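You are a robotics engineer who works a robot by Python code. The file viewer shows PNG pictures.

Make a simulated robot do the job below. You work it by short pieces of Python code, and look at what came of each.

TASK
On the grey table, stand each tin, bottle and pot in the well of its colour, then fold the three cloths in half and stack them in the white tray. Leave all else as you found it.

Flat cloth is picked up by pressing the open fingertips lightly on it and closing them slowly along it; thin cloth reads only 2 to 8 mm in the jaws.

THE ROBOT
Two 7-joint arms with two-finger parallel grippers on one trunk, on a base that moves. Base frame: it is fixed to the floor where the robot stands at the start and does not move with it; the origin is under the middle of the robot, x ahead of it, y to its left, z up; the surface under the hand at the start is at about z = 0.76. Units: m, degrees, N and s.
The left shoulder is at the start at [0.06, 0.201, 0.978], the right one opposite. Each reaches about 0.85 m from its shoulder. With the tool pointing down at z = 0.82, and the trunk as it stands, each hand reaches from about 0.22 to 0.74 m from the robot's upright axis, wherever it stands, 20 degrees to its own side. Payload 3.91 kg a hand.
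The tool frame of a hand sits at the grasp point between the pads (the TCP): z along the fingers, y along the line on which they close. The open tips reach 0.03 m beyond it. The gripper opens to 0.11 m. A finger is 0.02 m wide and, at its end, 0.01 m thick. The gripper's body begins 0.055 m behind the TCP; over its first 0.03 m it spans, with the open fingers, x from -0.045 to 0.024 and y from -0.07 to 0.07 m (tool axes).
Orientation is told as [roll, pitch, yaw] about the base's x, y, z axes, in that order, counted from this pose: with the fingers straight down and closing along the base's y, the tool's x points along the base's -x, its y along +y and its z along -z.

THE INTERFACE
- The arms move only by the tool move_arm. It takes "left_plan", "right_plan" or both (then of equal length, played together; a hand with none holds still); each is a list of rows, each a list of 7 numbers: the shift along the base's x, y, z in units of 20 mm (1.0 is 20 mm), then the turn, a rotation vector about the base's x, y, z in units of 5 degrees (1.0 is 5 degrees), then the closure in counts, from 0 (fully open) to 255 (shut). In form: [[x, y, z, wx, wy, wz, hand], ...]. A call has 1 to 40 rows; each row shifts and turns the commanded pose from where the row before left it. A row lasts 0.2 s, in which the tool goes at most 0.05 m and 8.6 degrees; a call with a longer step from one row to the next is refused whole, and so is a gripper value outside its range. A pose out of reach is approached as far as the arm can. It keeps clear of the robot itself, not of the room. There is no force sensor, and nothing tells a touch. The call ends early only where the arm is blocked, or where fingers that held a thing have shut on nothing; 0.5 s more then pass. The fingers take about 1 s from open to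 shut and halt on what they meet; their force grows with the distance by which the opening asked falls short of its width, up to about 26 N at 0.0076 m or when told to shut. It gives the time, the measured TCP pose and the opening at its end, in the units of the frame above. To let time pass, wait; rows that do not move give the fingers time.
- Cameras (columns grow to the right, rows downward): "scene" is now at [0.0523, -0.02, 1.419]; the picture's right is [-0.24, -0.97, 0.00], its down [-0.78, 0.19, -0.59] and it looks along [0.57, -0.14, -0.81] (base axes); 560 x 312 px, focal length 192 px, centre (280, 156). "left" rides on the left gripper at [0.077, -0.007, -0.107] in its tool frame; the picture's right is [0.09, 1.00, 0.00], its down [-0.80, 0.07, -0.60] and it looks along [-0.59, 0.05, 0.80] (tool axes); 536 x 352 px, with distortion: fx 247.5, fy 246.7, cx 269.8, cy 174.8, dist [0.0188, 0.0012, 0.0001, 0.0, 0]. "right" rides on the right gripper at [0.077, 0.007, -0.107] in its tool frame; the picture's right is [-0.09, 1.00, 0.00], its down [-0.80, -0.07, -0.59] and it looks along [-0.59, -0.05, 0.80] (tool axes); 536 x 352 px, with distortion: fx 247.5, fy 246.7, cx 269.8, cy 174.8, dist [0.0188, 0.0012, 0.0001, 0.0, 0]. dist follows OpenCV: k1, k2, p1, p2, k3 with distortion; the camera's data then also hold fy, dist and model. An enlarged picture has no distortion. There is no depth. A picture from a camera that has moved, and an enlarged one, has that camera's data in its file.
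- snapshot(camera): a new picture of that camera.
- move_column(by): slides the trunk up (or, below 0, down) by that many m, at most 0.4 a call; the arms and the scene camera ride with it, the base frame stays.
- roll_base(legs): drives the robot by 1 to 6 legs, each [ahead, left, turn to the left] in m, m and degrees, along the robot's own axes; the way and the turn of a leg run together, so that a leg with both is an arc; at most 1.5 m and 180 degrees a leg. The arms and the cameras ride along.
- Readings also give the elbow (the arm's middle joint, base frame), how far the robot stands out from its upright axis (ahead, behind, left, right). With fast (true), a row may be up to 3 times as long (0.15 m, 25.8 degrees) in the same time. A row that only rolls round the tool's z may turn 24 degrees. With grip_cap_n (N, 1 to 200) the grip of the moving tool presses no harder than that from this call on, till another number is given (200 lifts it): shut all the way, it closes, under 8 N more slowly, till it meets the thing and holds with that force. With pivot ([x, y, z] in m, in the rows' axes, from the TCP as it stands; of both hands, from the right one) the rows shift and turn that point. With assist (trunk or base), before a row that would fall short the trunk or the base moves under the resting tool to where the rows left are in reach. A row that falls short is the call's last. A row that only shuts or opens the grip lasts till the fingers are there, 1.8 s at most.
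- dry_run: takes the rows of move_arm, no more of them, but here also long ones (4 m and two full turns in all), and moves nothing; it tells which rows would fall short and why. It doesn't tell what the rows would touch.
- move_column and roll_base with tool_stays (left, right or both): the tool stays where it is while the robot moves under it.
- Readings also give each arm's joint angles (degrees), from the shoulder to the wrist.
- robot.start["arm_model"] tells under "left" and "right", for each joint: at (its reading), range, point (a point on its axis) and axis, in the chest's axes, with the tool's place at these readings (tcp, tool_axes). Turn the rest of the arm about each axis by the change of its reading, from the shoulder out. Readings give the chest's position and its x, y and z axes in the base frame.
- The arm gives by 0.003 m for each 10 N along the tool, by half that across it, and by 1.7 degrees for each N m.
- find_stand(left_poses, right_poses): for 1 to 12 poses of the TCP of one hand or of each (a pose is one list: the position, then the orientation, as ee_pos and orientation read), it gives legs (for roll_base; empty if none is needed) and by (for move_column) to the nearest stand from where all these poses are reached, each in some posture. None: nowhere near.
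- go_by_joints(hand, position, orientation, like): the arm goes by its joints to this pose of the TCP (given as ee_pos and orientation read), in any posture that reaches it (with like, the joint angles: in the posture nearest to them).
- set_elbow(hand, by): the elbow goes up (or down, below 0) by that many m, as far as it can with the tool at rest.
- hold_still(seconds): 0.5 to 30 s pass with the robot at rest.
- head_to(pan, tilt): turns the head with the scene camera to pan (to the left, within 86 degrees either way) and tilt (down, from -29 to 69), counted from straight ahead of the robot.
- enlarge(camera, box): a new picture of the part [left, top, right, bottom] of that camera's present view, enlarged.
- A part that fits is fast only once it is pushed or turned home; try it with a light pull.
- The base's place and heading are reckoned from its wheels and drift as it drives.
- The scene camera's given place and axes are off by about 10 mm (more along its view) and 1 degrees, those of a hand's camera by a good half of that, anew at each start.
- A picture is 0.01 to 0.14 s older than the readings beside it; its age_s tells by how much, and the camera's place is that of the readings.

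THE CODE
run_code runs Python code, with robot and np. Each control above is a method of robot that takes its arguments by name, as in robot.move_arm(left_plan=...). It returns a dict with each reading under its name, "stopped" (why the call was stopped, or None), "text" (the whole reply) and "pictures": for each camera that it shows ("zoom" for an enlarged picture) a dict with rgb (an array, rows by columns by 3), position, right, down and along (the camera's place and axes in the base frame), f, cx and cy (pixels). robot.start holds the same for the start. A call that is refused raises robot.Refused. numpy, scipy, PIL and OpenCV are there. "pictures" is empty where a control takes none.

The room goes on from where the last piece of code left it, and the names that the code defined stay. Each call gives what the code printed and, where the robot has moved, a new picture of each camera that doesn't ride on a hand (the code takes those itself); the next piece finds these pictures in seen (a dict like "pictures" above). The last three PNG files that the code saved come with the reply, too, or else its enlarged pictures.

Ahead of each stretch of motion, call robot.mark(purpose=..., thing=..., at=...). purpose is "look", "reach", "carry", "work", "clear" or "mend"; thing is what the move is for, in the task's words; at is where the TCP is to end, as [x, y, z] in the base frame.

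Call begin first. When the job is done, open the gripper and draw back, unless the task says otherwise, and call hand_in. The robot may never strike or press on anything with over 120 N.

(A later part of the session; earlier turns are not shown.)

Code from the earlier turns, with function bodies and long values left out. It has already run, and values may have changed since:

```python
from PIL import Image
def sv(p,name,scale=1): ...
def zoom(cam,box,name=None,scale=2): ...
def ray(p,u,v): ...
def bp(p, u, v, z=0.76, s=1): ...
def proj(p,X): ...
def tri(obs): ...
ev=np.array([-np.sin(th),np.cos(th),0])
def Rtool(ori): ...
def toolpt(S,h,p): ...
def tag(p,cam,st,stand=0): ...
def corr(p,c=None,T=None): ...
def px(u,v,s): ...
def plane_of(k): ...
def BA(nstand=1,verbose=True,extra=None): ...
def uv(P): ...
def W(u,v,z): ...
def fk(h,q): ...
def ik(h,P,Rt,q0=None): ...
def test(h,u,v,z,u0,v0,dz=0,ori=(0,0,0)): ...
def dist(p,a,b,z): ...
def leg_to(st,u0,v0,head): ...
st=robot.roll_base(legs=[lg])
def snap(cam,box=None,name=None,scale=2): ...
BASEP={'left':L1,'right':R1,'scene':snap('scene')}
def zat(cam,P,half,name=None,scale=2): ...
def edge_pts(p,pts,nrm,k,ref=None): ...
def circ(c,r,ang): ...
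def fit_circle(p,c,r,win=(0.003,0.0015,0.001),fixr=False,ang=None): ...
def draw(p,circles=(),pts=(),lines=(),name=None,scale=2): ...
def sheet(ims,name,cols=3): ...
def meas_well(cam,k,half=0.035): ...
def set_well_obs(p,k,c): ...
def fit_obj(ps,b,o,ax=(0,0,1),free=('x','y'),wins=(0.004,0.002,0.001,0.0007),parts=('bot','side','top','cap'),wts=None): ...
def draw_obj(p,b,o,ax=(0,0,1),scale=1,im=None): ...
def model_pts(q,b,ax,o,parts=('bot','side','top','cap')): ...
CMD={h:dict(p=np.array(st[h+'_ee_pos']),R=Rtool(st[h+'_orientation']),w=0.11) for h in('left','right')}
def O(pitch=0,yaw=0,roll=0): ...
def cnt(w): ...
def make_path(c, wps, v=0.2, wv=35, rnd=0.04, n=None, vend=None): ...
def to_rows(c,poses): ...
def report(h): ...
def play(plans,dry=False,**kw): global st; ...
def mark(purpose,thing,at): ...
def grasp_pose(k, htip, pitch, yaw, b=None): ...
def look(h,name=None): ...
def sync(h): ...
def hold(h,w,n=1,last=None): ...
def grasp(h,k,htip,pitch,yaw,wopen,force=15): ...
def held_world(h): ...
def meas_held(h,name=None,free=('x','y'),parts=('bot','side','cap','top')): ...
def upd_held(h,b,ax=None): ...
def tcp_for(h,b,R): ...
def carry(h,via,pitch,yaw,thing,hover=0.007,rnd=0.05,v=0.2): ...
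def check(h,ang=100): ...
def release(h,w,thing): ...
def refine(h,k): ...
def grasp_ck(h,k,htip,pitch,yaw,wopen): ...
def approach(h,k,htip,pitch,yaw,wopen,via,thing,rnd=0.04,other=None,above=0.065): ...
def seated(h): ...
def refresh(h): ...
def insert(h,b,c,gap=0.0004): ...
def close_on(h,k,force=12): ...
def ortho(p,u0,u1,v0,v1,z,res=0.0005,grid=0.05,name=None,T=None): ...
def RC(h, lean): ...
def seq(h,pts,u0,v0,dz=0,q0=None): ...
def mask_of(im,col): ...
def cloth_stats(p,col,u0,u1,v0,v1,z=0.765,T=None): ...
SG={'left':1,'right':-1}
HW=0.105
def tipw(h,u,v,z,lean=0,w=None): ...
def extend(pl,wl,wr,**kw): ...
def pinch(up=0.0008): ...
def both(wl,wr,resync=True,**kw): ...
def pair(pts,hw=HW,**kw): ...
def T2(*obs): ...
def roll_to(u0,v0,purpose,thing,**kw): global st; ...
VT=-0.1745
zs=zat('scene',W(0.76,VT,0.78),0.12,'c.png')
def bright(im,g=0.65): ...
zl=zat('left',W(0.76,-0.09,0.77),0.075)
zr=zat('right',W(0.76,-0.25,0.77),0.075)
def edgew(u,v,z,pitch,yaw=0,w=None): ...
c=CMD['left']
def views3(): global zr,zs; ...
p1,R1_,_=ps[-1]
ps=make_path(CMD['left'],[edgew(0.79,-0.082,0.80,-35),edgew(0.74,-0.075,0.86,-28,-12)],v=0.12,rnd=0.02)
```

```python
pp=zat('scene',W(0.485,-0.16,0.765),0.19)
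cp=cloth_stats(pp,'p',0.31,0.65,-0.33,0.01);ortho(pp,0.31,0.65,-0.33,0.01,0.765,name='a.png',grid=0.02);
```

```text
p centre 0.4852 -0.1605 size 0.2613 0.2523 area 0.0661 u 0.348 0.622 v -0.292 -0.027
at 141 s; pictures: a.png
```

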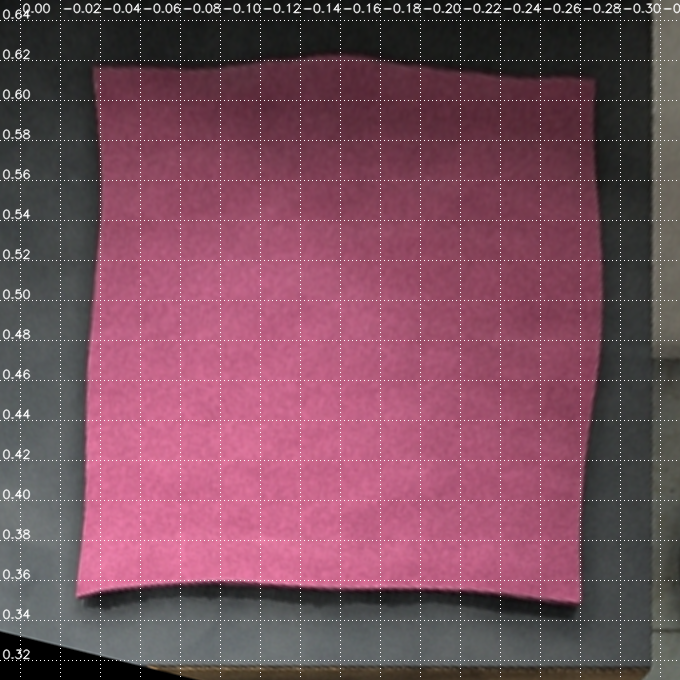

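```python
WO=0.048;ZP=0.762
def goto_cloth(ul,ur,vc,thing,zs_=0.84,**kw):
    pl=both([tipw('left',ul+0.01,vc+HW,zs_,0,WO),tipw('left',ul,vc+HW,ZP+0.007,0,WO)],
            [tipw('right',ur+0.01,vc-HW,zs_,0,WO),tipw('right',ur,vc-HW,ZP+0.007,0,WO)],rnd=0.04,wv=38)
    pl=extend(pl,[tipw('left',ul,vc+HW,ZP)],[tipw('right',ur,vc-HW,ZP)],v=0.03)
    r=play(pl,dry=True)
    if 'every row' in r['text']:
        mark('reach',thing,pl['right'][-1][0]);play(pl);look('left','a.png');look('right','b.png');return True
vc=-0.161
goto_cloth(0.493,0.491,vc,'pink cloth')
PRE={h:BASEP[h] for h in SG}
```

```text
every row is in reach
t 144.7 rows 19 stopped None
left uvz [ 0.493  -0.0554  0.7939] err mm [-0.   0.6  1.9] deg [-0.3 -0.1  0.2] open 0.0483 q [-14.5, 49.1, 12.5, 99.3, -38.8, 47.6, -35.6]
right uvz [ 0.4906 -0.2656  0.794 ] err mm [-0.4  0.4  2. ] deg [-0.1  0.1 -0. ] open 0.0475 q [11.1, 39.1, 19.6, 107.5, -46.6, 47.4, -49.9]
at 145 s; pictures: scene, a.png, b.png
```

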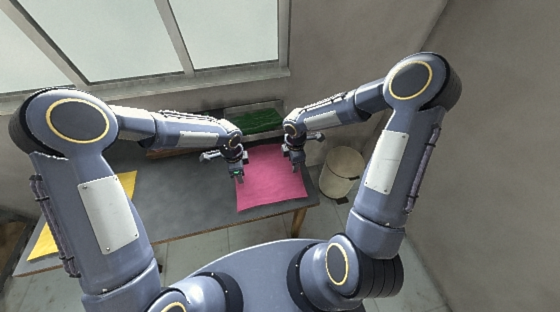

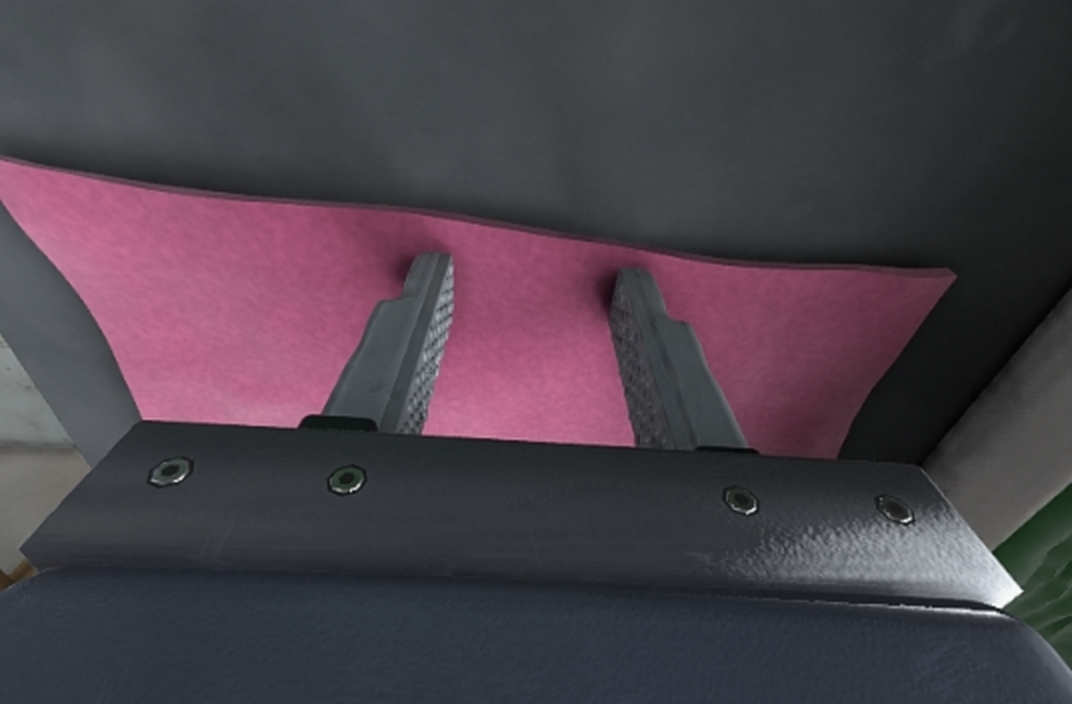

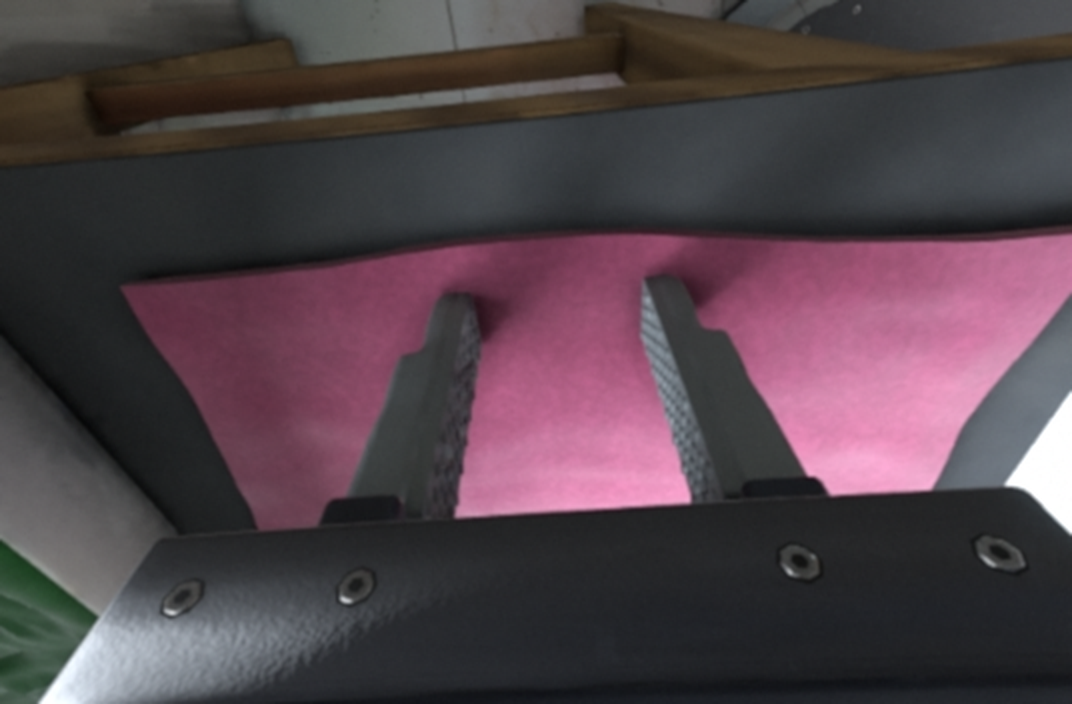

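```python
def pinch():
    pl={h:[(CMD[h]['p'],CMD[h]['R'],w) for w in (0.04,0.031,0.022,0.014,0)] for h in SG}
    play(pl,grip_cap_n=200)
mark('work','pink cloth',CMD['right']['p']);pinch()
look('left','a.png');look('right','b.png');zs=zat('scene',W(0.485,vc,0.77),0.18,'c.png')
```

```text
t 152.0 rows 5 stopped None
left uvz [ 0.4932 -0.0556  0.794 ] err mm [0.2 0.4 2. ] deg [ 0.  -0.3  0.1] open 0.0095 q [-14.8, 49.1, 12.3, 99.3, -38.9, 47.7, -35.4]
right uvz [ 0.4911 -0.2651  0.794 ] err mm [0.1 0.9 2. ] deg [-0.1 -0.1  0.2] open 0.0061 q [11.0, 39.1, 19.6, 107.5, -46.7, 47.3, -49.9]
at 152 s; pictures: scene, a.png, b.png, c.png
```

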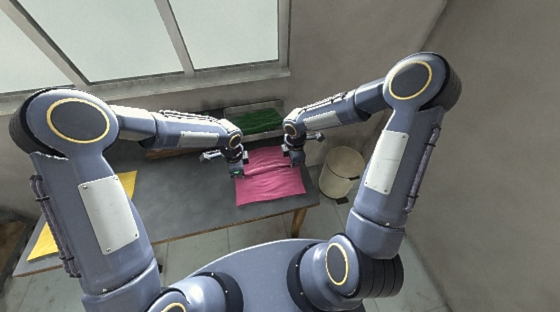

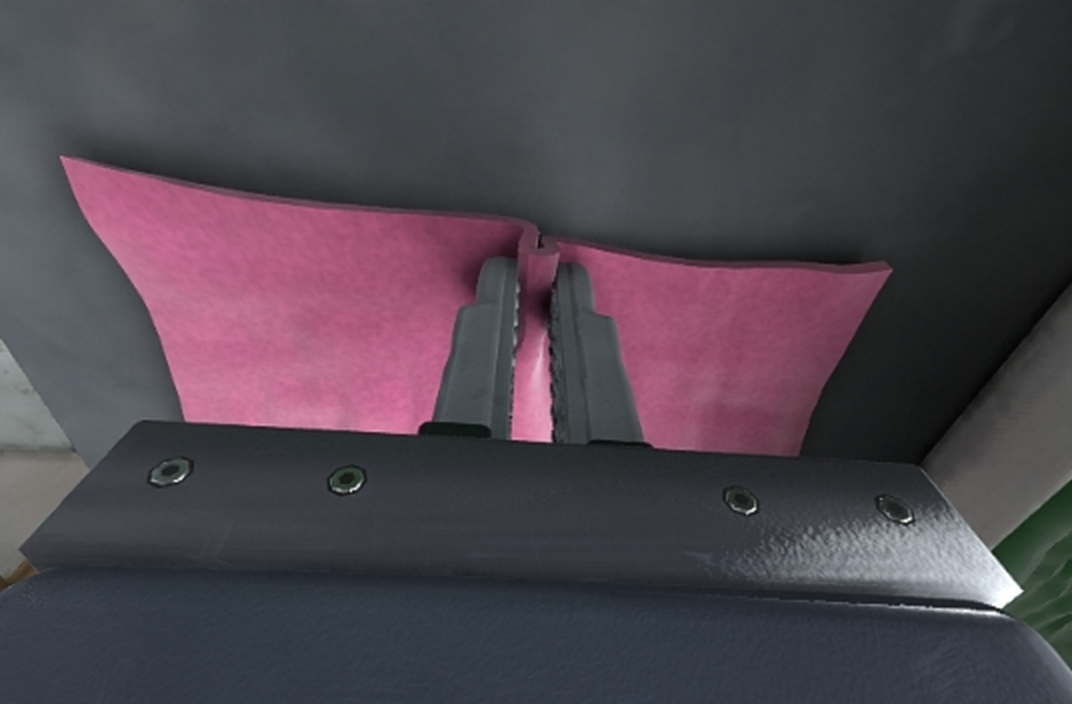

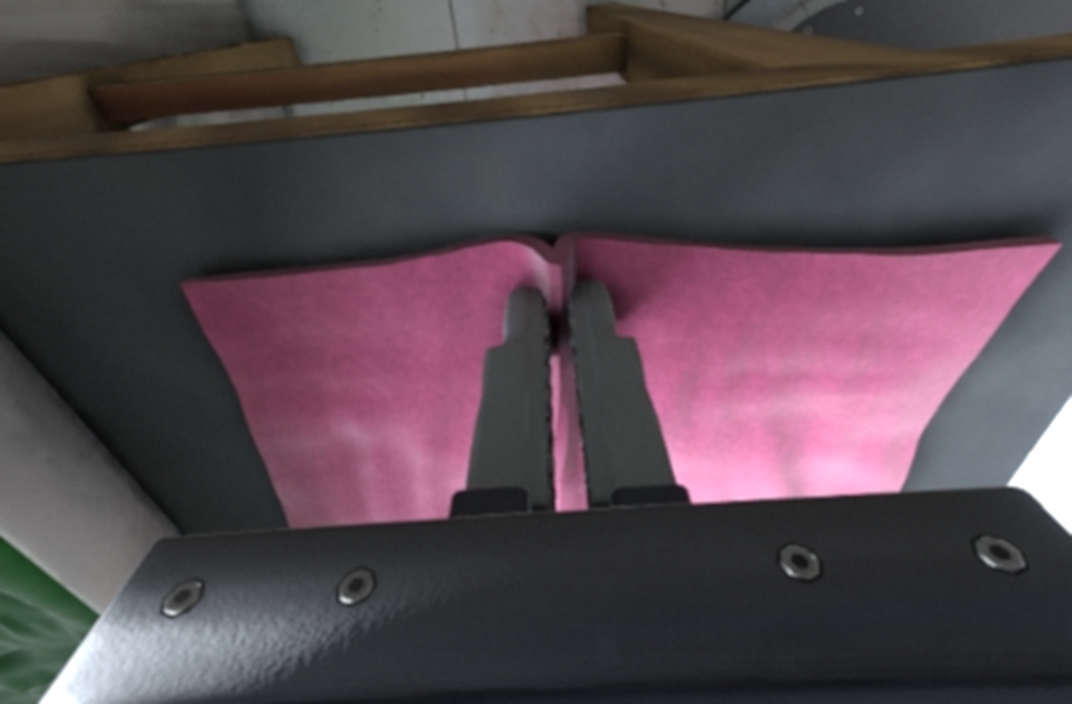

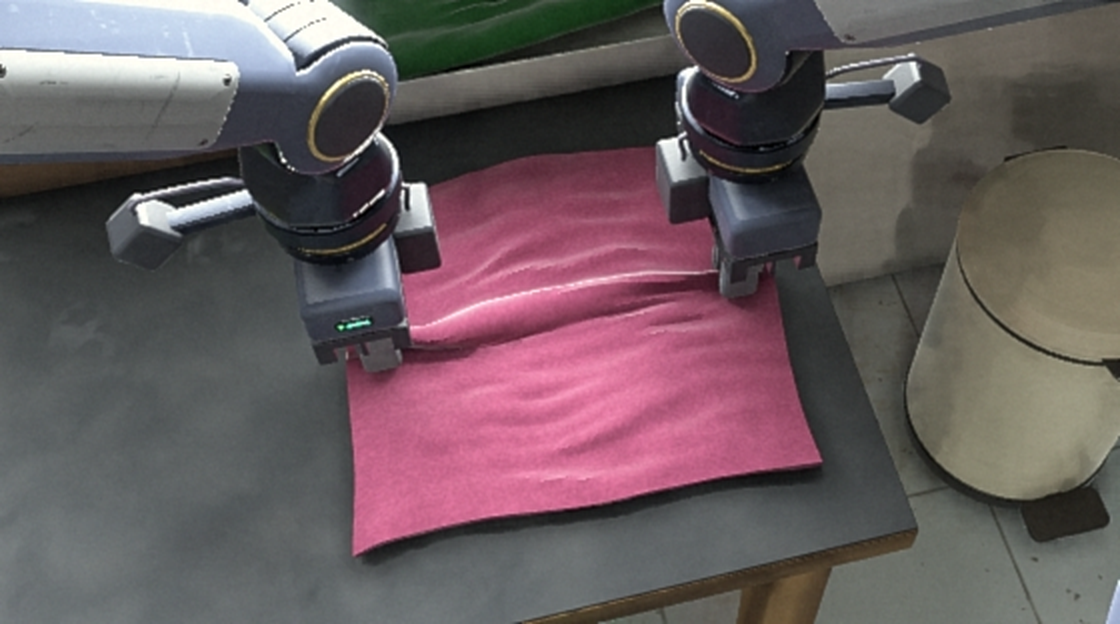

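```python
def halves(ln,lf,rf,rn):
    for h,n,f in (('left',ln,lf),('right',rn,rf)):
        q=corr(BASEP[h]);a=uv(bp(q,*n,0.765,2));b=uv(bp(q,*f,0.765,2));u=uv(st[h+'_ee_pos'])[0]
        print(h,'near',a,'far',b,'near half',round(u-a[0],4),'far half',round(b[0]-u,4))
halves((61,157),(892,268),(183,286),(1061,244))
```

```text
left near [ 0.3706 -0.028   0.765 ] far [ 0.5984 -0.039   0.765 ] near half 0.1225 far half 0.1052
right near [ 0.3582 -0.2735  0.765 ] far [ 0.5951 -0.2838  0.765 ] near half 0.1329 far half 0.1041
at 152 s; pictures: none, as the robot has not moved
```

```python
VT=-0.168
pl=pair([(0.492,vc,0.93,0,None),(0.58,VT,0.962,15,None),(0.832,VT,0.955,40,None)],resync=False,v=0.13,rnd=0.04)
r=play(pl,dry=True)
if 'every row' in r['text']:
    mark('carry','pink cloth',tipw('right',0.707,VT-HW,0.787,27)[0]);play(pl)
    look('left','a.png');look('right','b.png');zs=zat('scene',W(0.78,VT,0.85),0.16,'c.png')
```

```text
every row is in reach
t 156.9 rows 22 stopped None
left uvz [ 0.8135 -0.0624  0.978 ] err mm [0.8 0.6 0. ] deg [ 0.   0.1 -0. ] open 0.0095 q [-17.8, 65.2, 11.9, 35.2, -50.1, 54.0, -56.1]
right uvz [ 0.8122 -0.2722  0.9784] err mm [-0.6  0.8  0.4] deg [ 0.   0.1 -0.1] open 0.0053 q [2.1, 54.4, 22.9, 47.9, -52.7, 48.2, -67.1]
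at 158 s; pictures: scene, a.png, b.png, c.png
```

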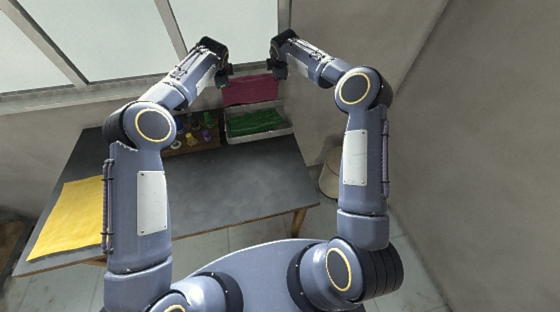

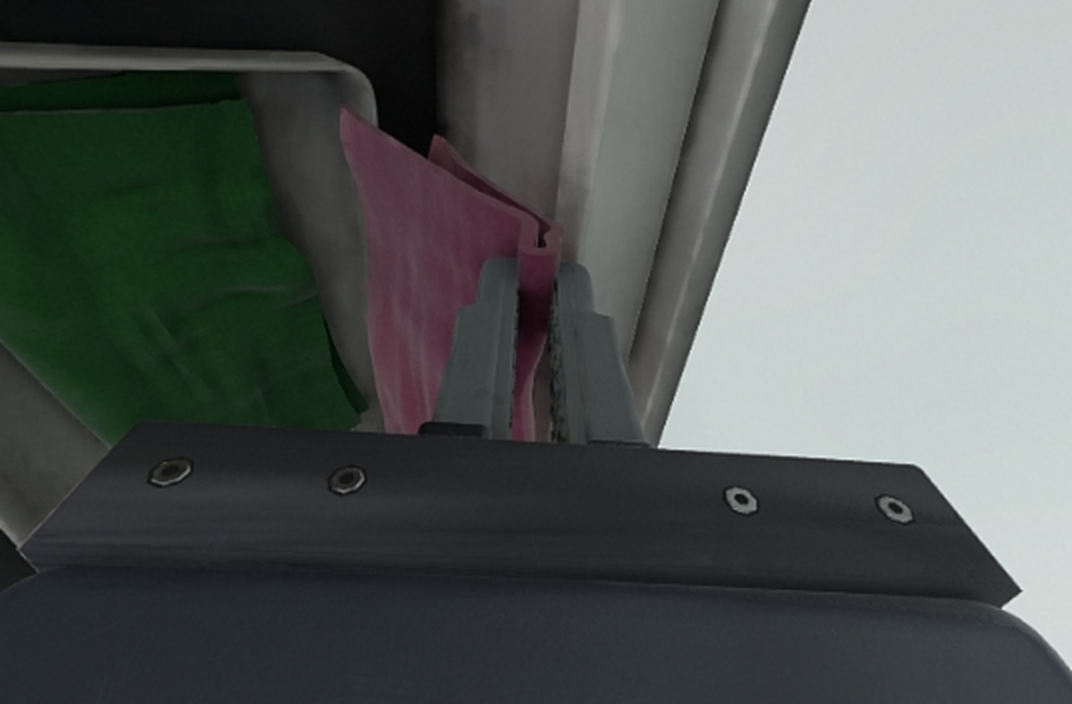

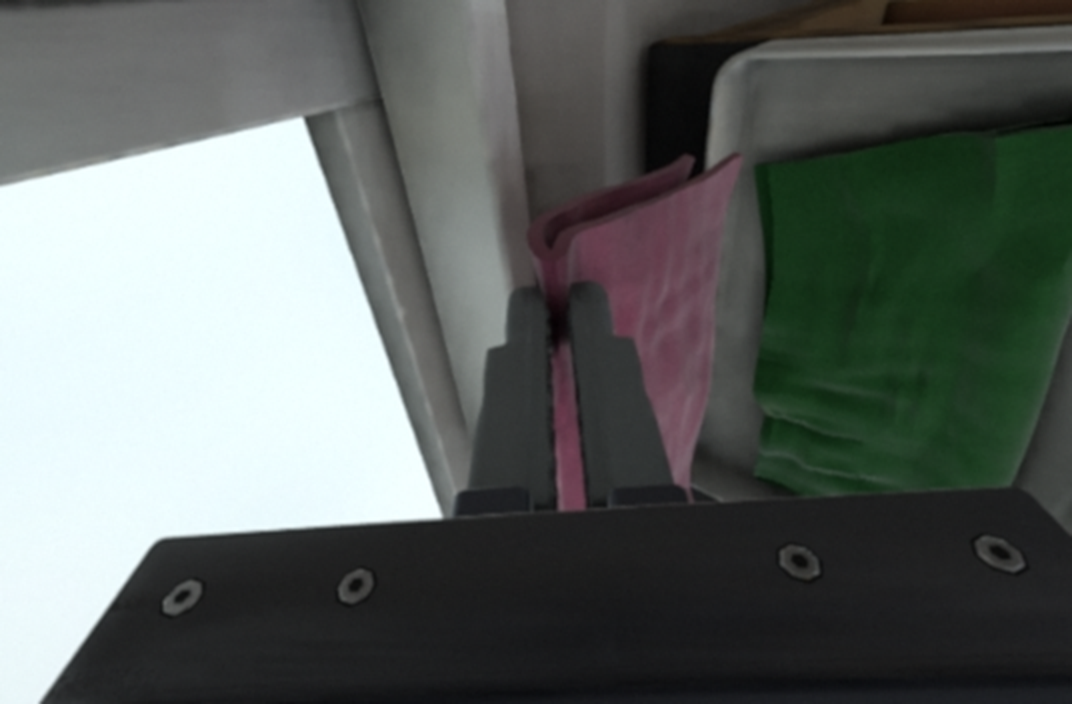

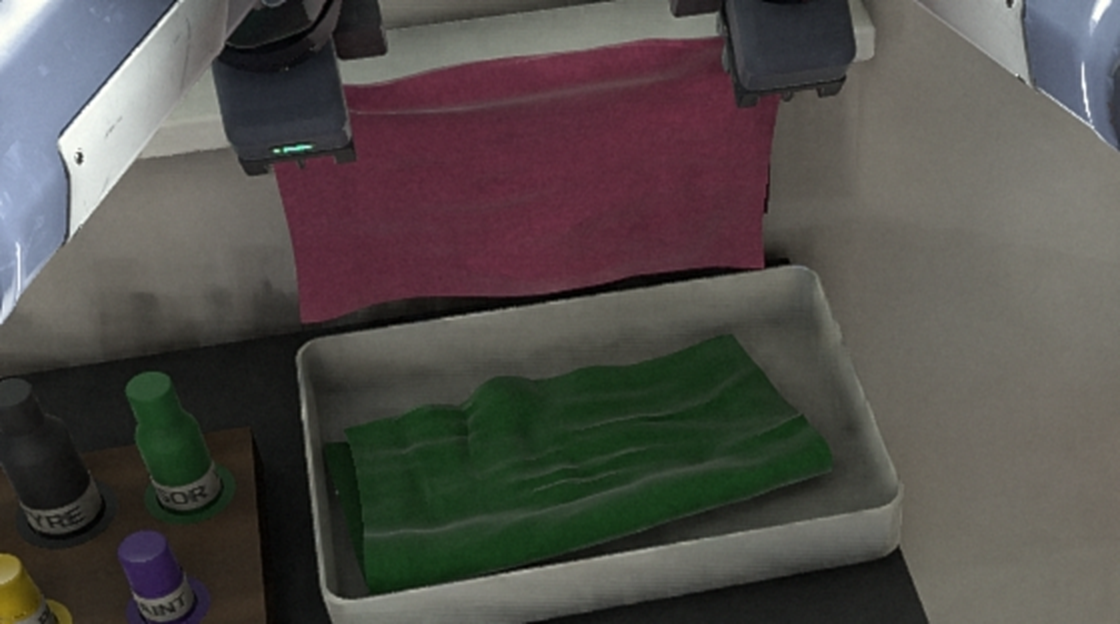

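```python
print('nearL',T2((zs,303,323),(BASEP['left'],342,108)))
print('nearR',T2((zs,764,267),(BASEP['right'],741,154)));print('farR',T2((zs,769,212),(BASEP['right'],690,156)))
q=corr(BASEP['left']);o,d=ray(q,*px(437,135,2));t=(-0.047-o@ev)/(d@ev);print('farL if v=-0.047',uv(o+t*d))
print('green bump',T2((zs,497,377),(BASEP['left'],296,252)),'green corner',T2((zs,731,335),(BASEP['right'],765,165)))
```

```text
nearL (array([ 0.8272, -0.0352,  0.8337]), [0.0002, 0.0002])
nearR (array([ 0.8315, -0.2833,  0.8214]), [0.0014, 0.0014])
farR (array([ 0.8423, -0.2888,  0.8488]), [0.0015, 0.0015])
farL if v=-0.047 [ 0.8673 -0.047   0.8402]
green bump (array([ 0.8149, -0.124 ,  0.7822]), [0.0066, 0.0066]) green corner (array([ 0.8357, -0.2647,  0.7737]), [0.0012, 0.0012])
at 158 s; pictures: none, as the robot has not moved
```

```python
VT=-0.17
pl=pair([(0.828,VT,0.911,38,None),(0.798,VT,0.887,36,None),(0.77,VT,0.856,34,None)],v=0.06,rnd=0.012)
play(pl)
look('left');look('right');Image.fromarray(bright(draw(zat('left',W(0.80,-0.07,0.80),0.06)))).save('a.png');Image.fromarray(bright(draw(zat('right',W(0.80,-0.27,0.80),0.06)))).save('b.png');zs=zat('scene',W(0.78,VT,0.80),0.12,'c.png')
```

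```text
t 160.6 rows 13 stopped None
left uvz [ 0.753 -0.065  0.881] err mm [-0.2  0.   0.1] deg [ 0.  -0.2 -0. ] open 0.0095 q [-16.5, 60.7, 8.0, 60.0, -54.6, 43.0, -40.9]
right uvz [ 0.7529 -0.2752  0.881 ] err mm [-0.3 -0.2  0.1] deg [-0.2 -0.3  0. ] open 0.0053 q [6.1, 51.1, 18.6, 69.4, -57.9, 37.8, -55.1]
at 161 s; pictures: scene, a.png, b.png, c.png
```

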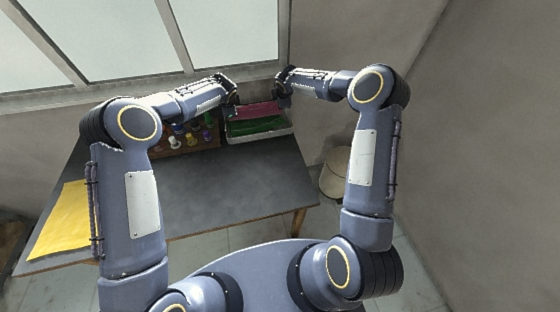

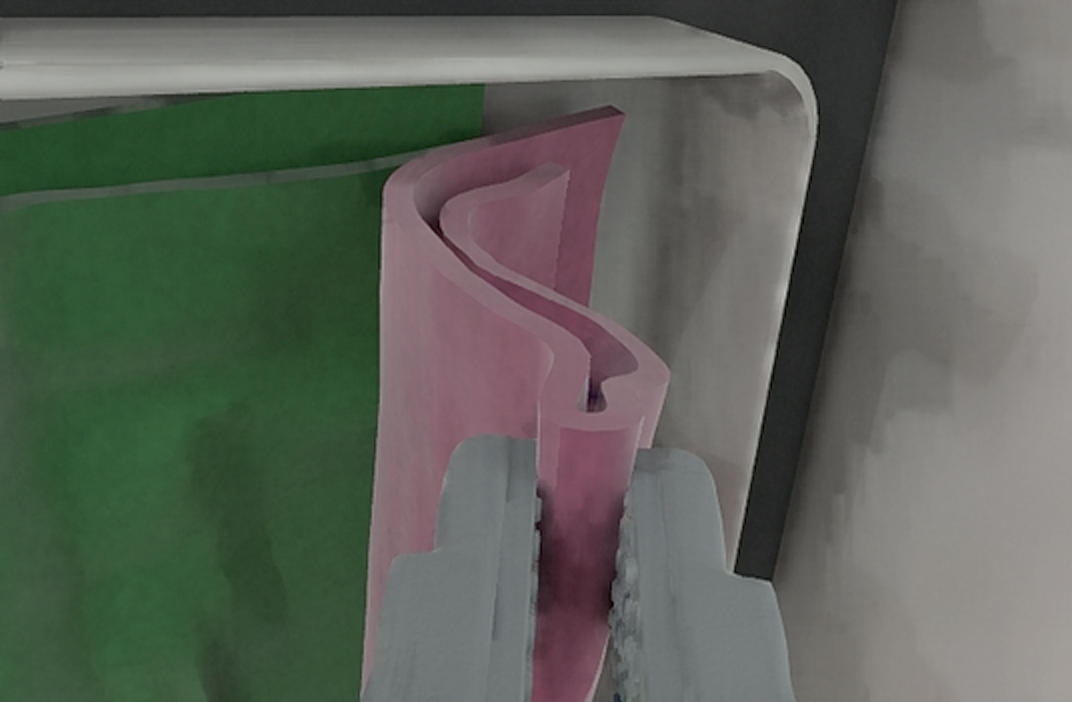

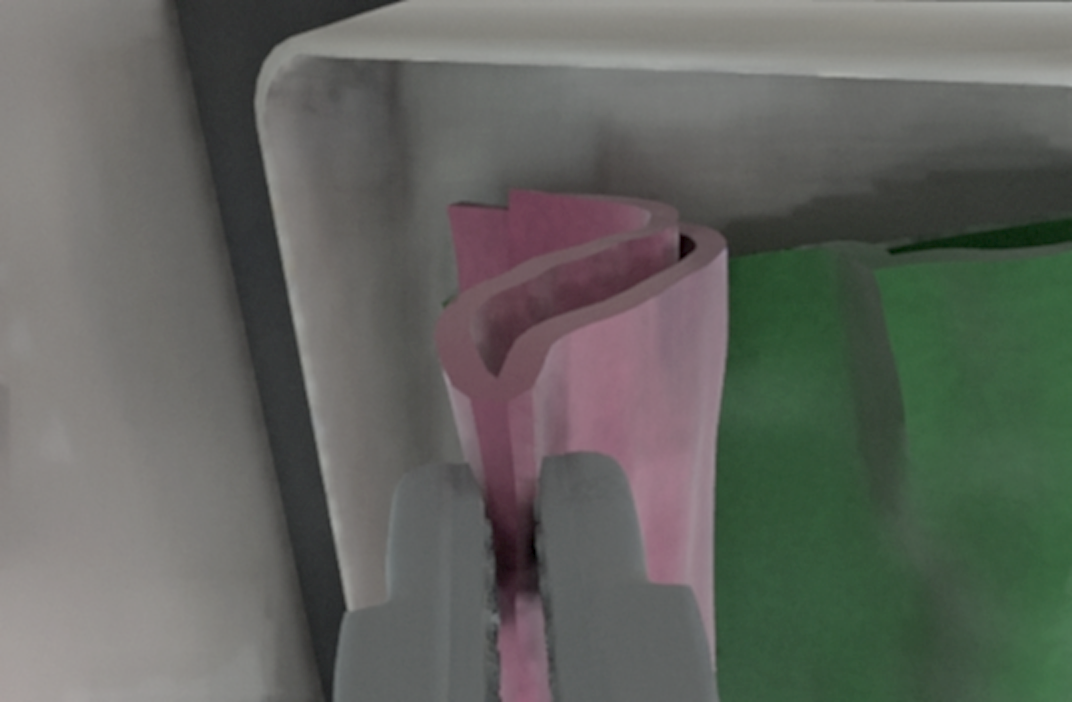

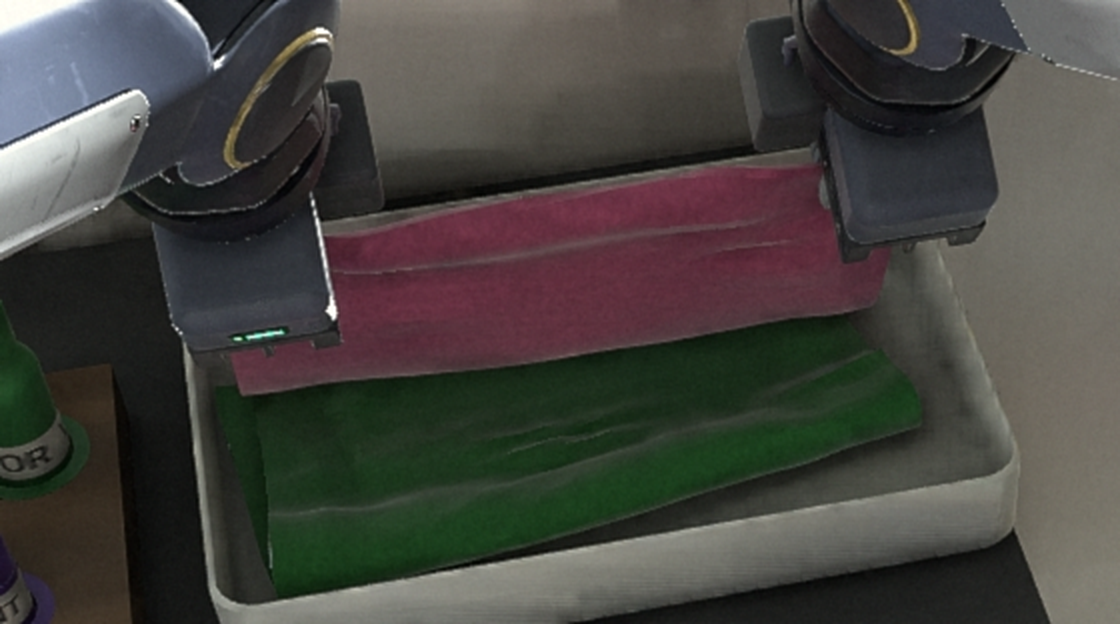

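```python
pl=pair([(0.733,VT,0.814,30,None),(0.704,VT,0.79,27,None)],v=0.06,rnd=0.012)
for h in SG: pl[h]+=[(pl[h][-1][0],pl[h][-1][1],0.022)]
play(pl)
pl=pair([(0.69,VT,0.823,26,None),(0.63,VT,0.88,16,WO)],v=0.12,rnd=0.02)
mark('clear','pink cloth',pl['right'][-1][0]);play(pl)
def views4(z=0.778):
    global zl,zr,zs
    look('left');look('right');zl=zat('left',W(0.76,-0.09,z),0.08);zr=zat('right',W(0.76,-0.25,z),0.08);zs=zat('scene',W(0.76,VT,0.78),0.12)
    sheet([bright(ortho(zl,0.65,0.87,-0.18,-0.01,z,res=0.00033,grid=0.02)),bright(ortho(zs,0.65,0.87,-0.25,-0.08,z,res=0.00033,grid=0.02)),bright(ortho(zr,0.65,0.87,-0.33,-0.16,z,res=0.00033,grid=0.02))],'a.png',3)
    sheet([bright(draw(zl,scale=1.5)),bright(draw(zr,scale=1.5))],'b.png',2);Image.fromarray(bright(draw(zs))).save('c.png')
views4()
```

```text
t 167.7 rows 11 stopped None
left uvz [ 0.6899 -0.0647  0.8164] err mm [-0.5  0.3 -0.3] deg [-0.  -0.3  0. ] open 0.0223 q [-17.1, 59.4, 5.2, 74.0, -55.4, 38.2, -33.2]
right uvz [ 0.6905 -0.2749  0.8171] err mm [0.1 0.1 0.4] deg [-0.1  0.1  0.1] open 0.0223 q [6.9, 49.7, 14.7, 82.1, -59.3, 33.9, -49.0]
t 169.8 rows 8 stopped None
left uvz [ 0.6214 -0.0653  0.9087] err mm [-0.3 -0.3 -0.1] deg [ 0.  -0.3 -0. ] open 0.0464 q [-17.1, 47.0, 13.6, 77.8, -42.8, 57.1, -42.2]
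right uvz [ 0.6216 -0.2753  0.9082] err mm [-0.1 -0.3 -0.6] deg [0.1 0.  0.1] open 0.0462 q [8.5, 36.6, 23.0, 86.1, -44.8, 54.0, -59.2]
at 170 s; pictures: scene, a.png, b.png, c.png
```

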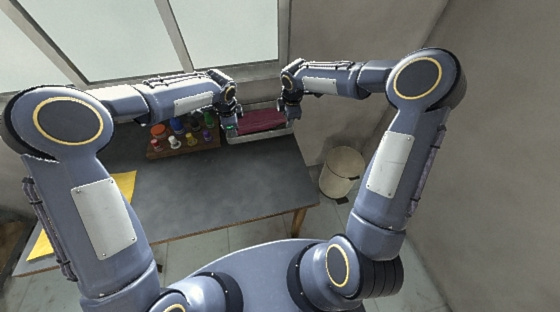

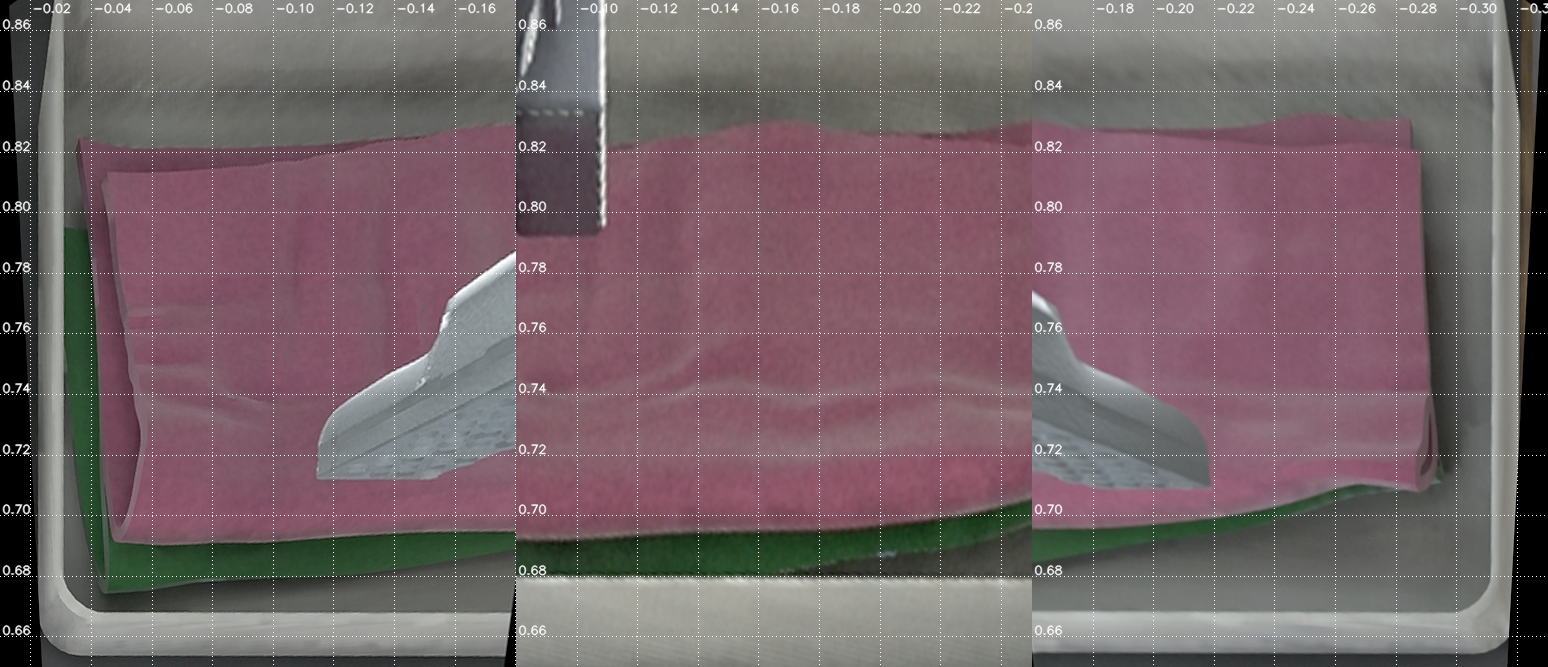

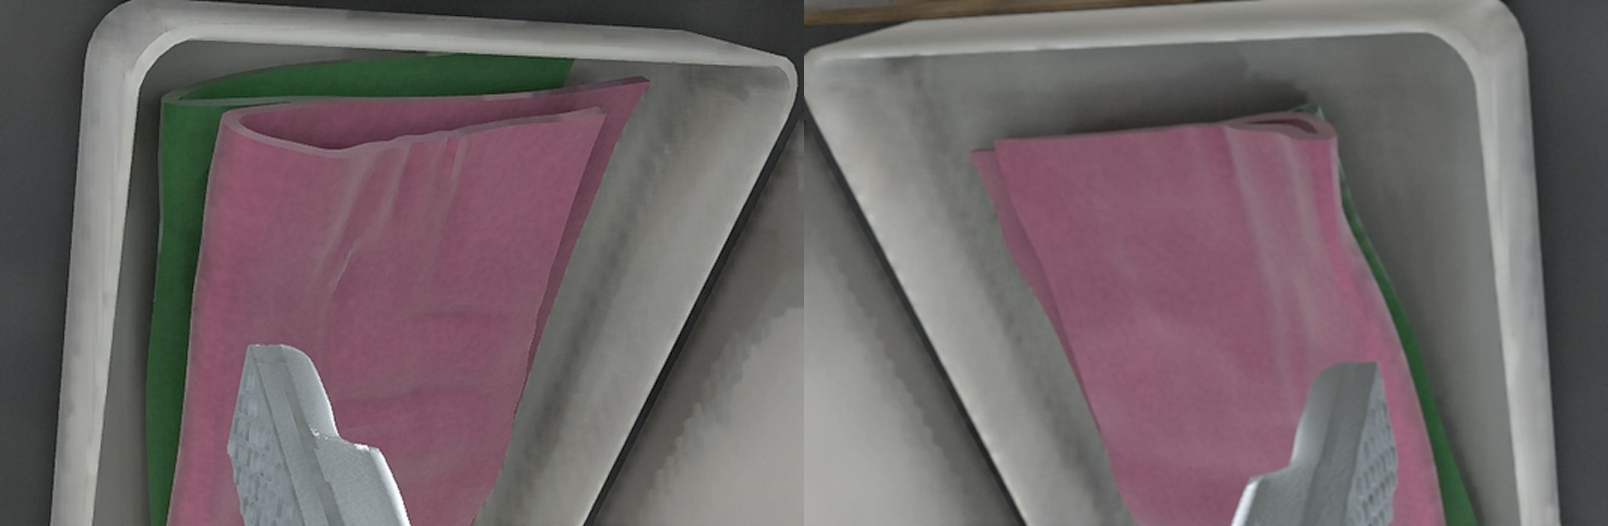

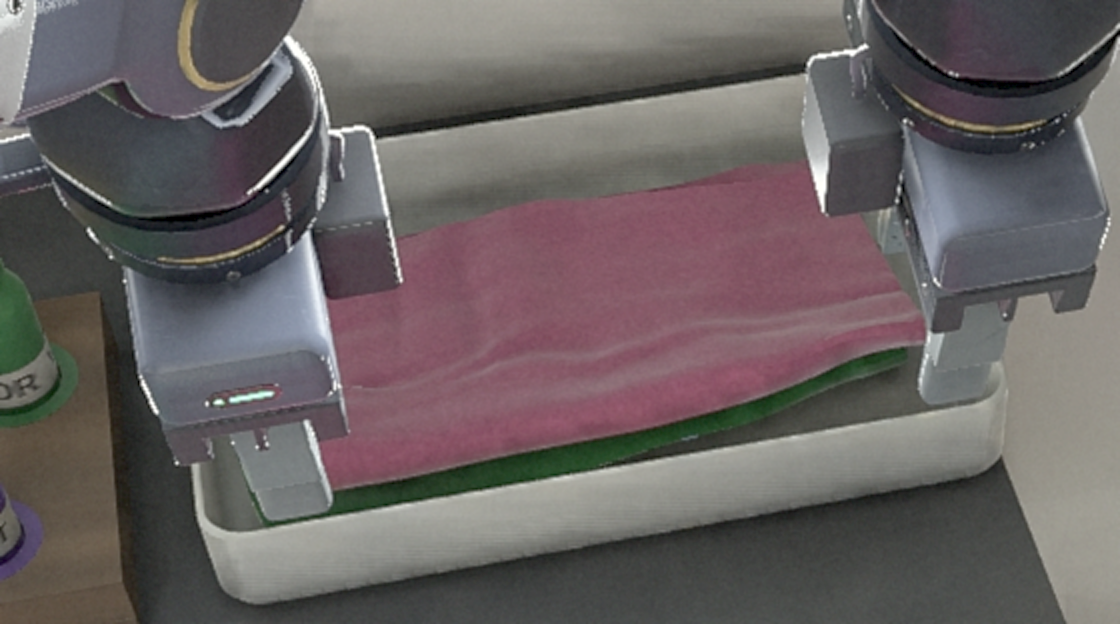

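```python
roll_to(0.05,0.39,'reach','yellow cloth')
look('left');look('right')
py=zat('scene',W(0.485,0.46,0.765),0.2,'b.png')
cy=cloth_stats(py,'y',0.31,0.65,0.29,0.63);ortho(py,0.31,0.65,0.29,0.63,0.765,name='a.png',grid=0.02);
```

```text
t 172.6 stand [0.0497 0.3842 0.    ] -21.1 None
left uvz [0.6261 0.3963 0.9089] err mm [0. 0. 0.] deg [0. 0. 0.] open 0.0464 q [-17.0, 47.0, 13.7, 77.7, -42.8, 57.1, -42.3]
right uvz [0.6238 0.186  0.9082] err mm [0. 0. 0.] deg [0. 0. 0.] open 0.0462 q [8.5, 36.6, 22.9, 86.1, -44.8, 54.1, -59.2]
y centre 0.4882 0.462 size 0.2619 0.2519 area 0.0661 u 0.349 0.624 v 0.332 0.596
at 173 s; pictures: scene, b.png, a.png
```

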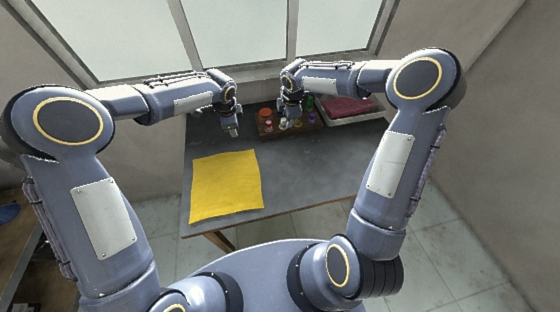

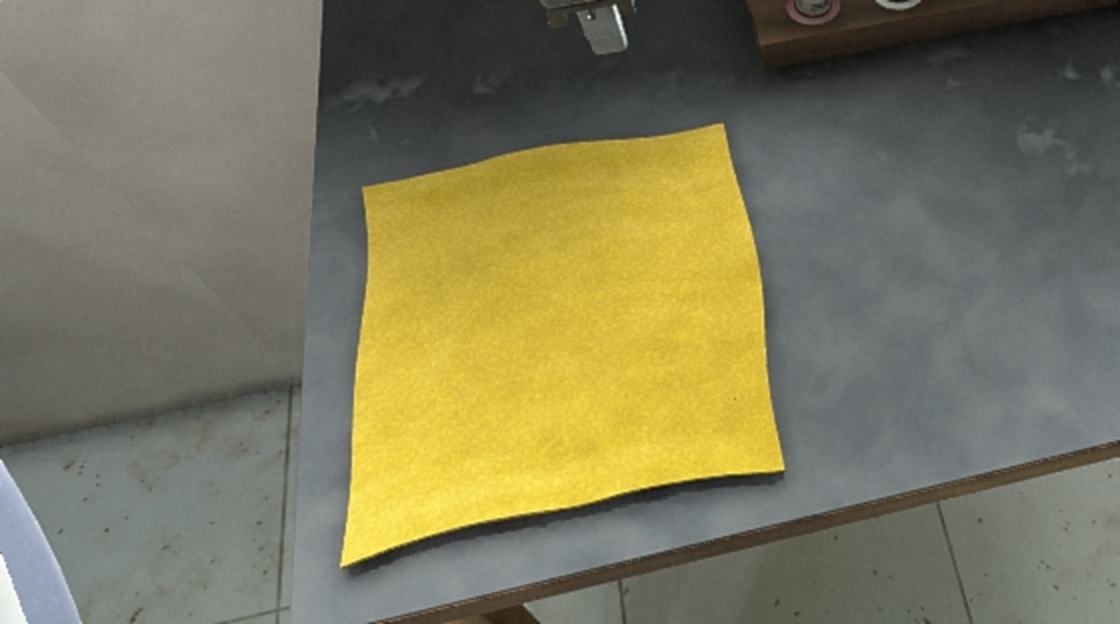

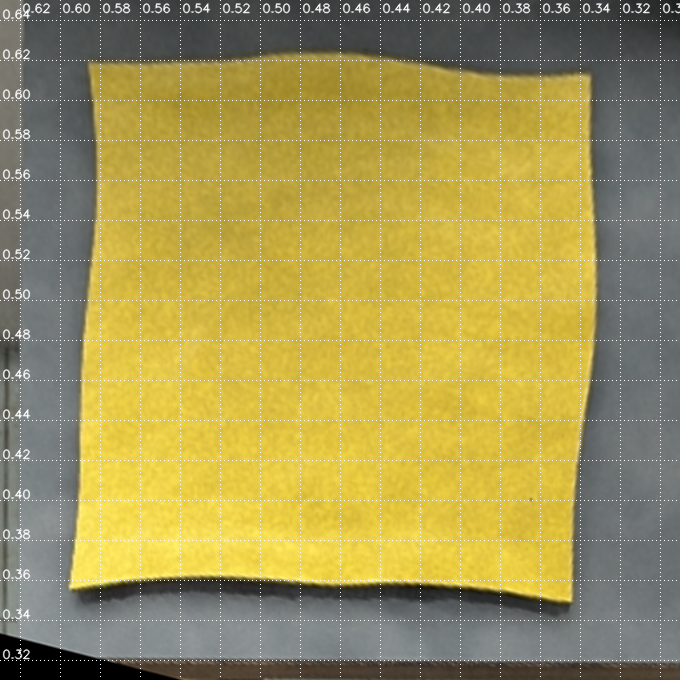

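```python
vc=0.4615
if goto_cloth(0.4965,0.4932,vc,'yellow cloth'):
    e=[st[h+'_ee_pos'][2]-CMD[h]['p'][2] for h in SG];print(e)
    if min(e)>0.0008:
        mark('work','yellow cloth',CMD['right']['p']);pinch()
        look('left','a.png');look('right','b.png');zs=zat('scene',W(0.485,vc,0.77),0.18,'c.png')
```

```text
every row is in reach
t 175.7 rows 14 stopped None
left uvz [0.4961 0.568  0.7939] err mm [-0.4  1.5  1.9] deg [-0.2  0.  -0.1] open 0.0464 q [4.9, 37.1, 10.1, 108.2, -39.5, 43.5, -54.8]
right uvz [0.4926 0.3577 0.794 ] err mm [-0.6  1.2  2. ] deg [-0.1  0.  -0.1] open 0.0462 q [-10.7, 50.6, 19.4, 99.2, -44.7, 50.9, -31.8]
[np.float64(0.0019000000000000128), np.float64(0.0020000000000000018)]
t 183.0 rows 5 stopped None
left uvz [0.497  0.5673 0.7947] err mm [0.5 0.8 2.7] deg [-0.3 -0.2 -0.1] open 0.0076 q [5.0, 36.9, 10.2, 108.2, -39.4, 43.5, -54.9]
right uvz [0.4931 0.3579 0.7941] err mm [-0.1  1.4  2.1] deg [-0.  -0.2  0. ] open 0.0044 q [-10.8, 50.5, 19.3, 99.3, -44.9, 50.7, -31.7]
at 183 s; pictures: scene, a.png, b.png, c.png
```

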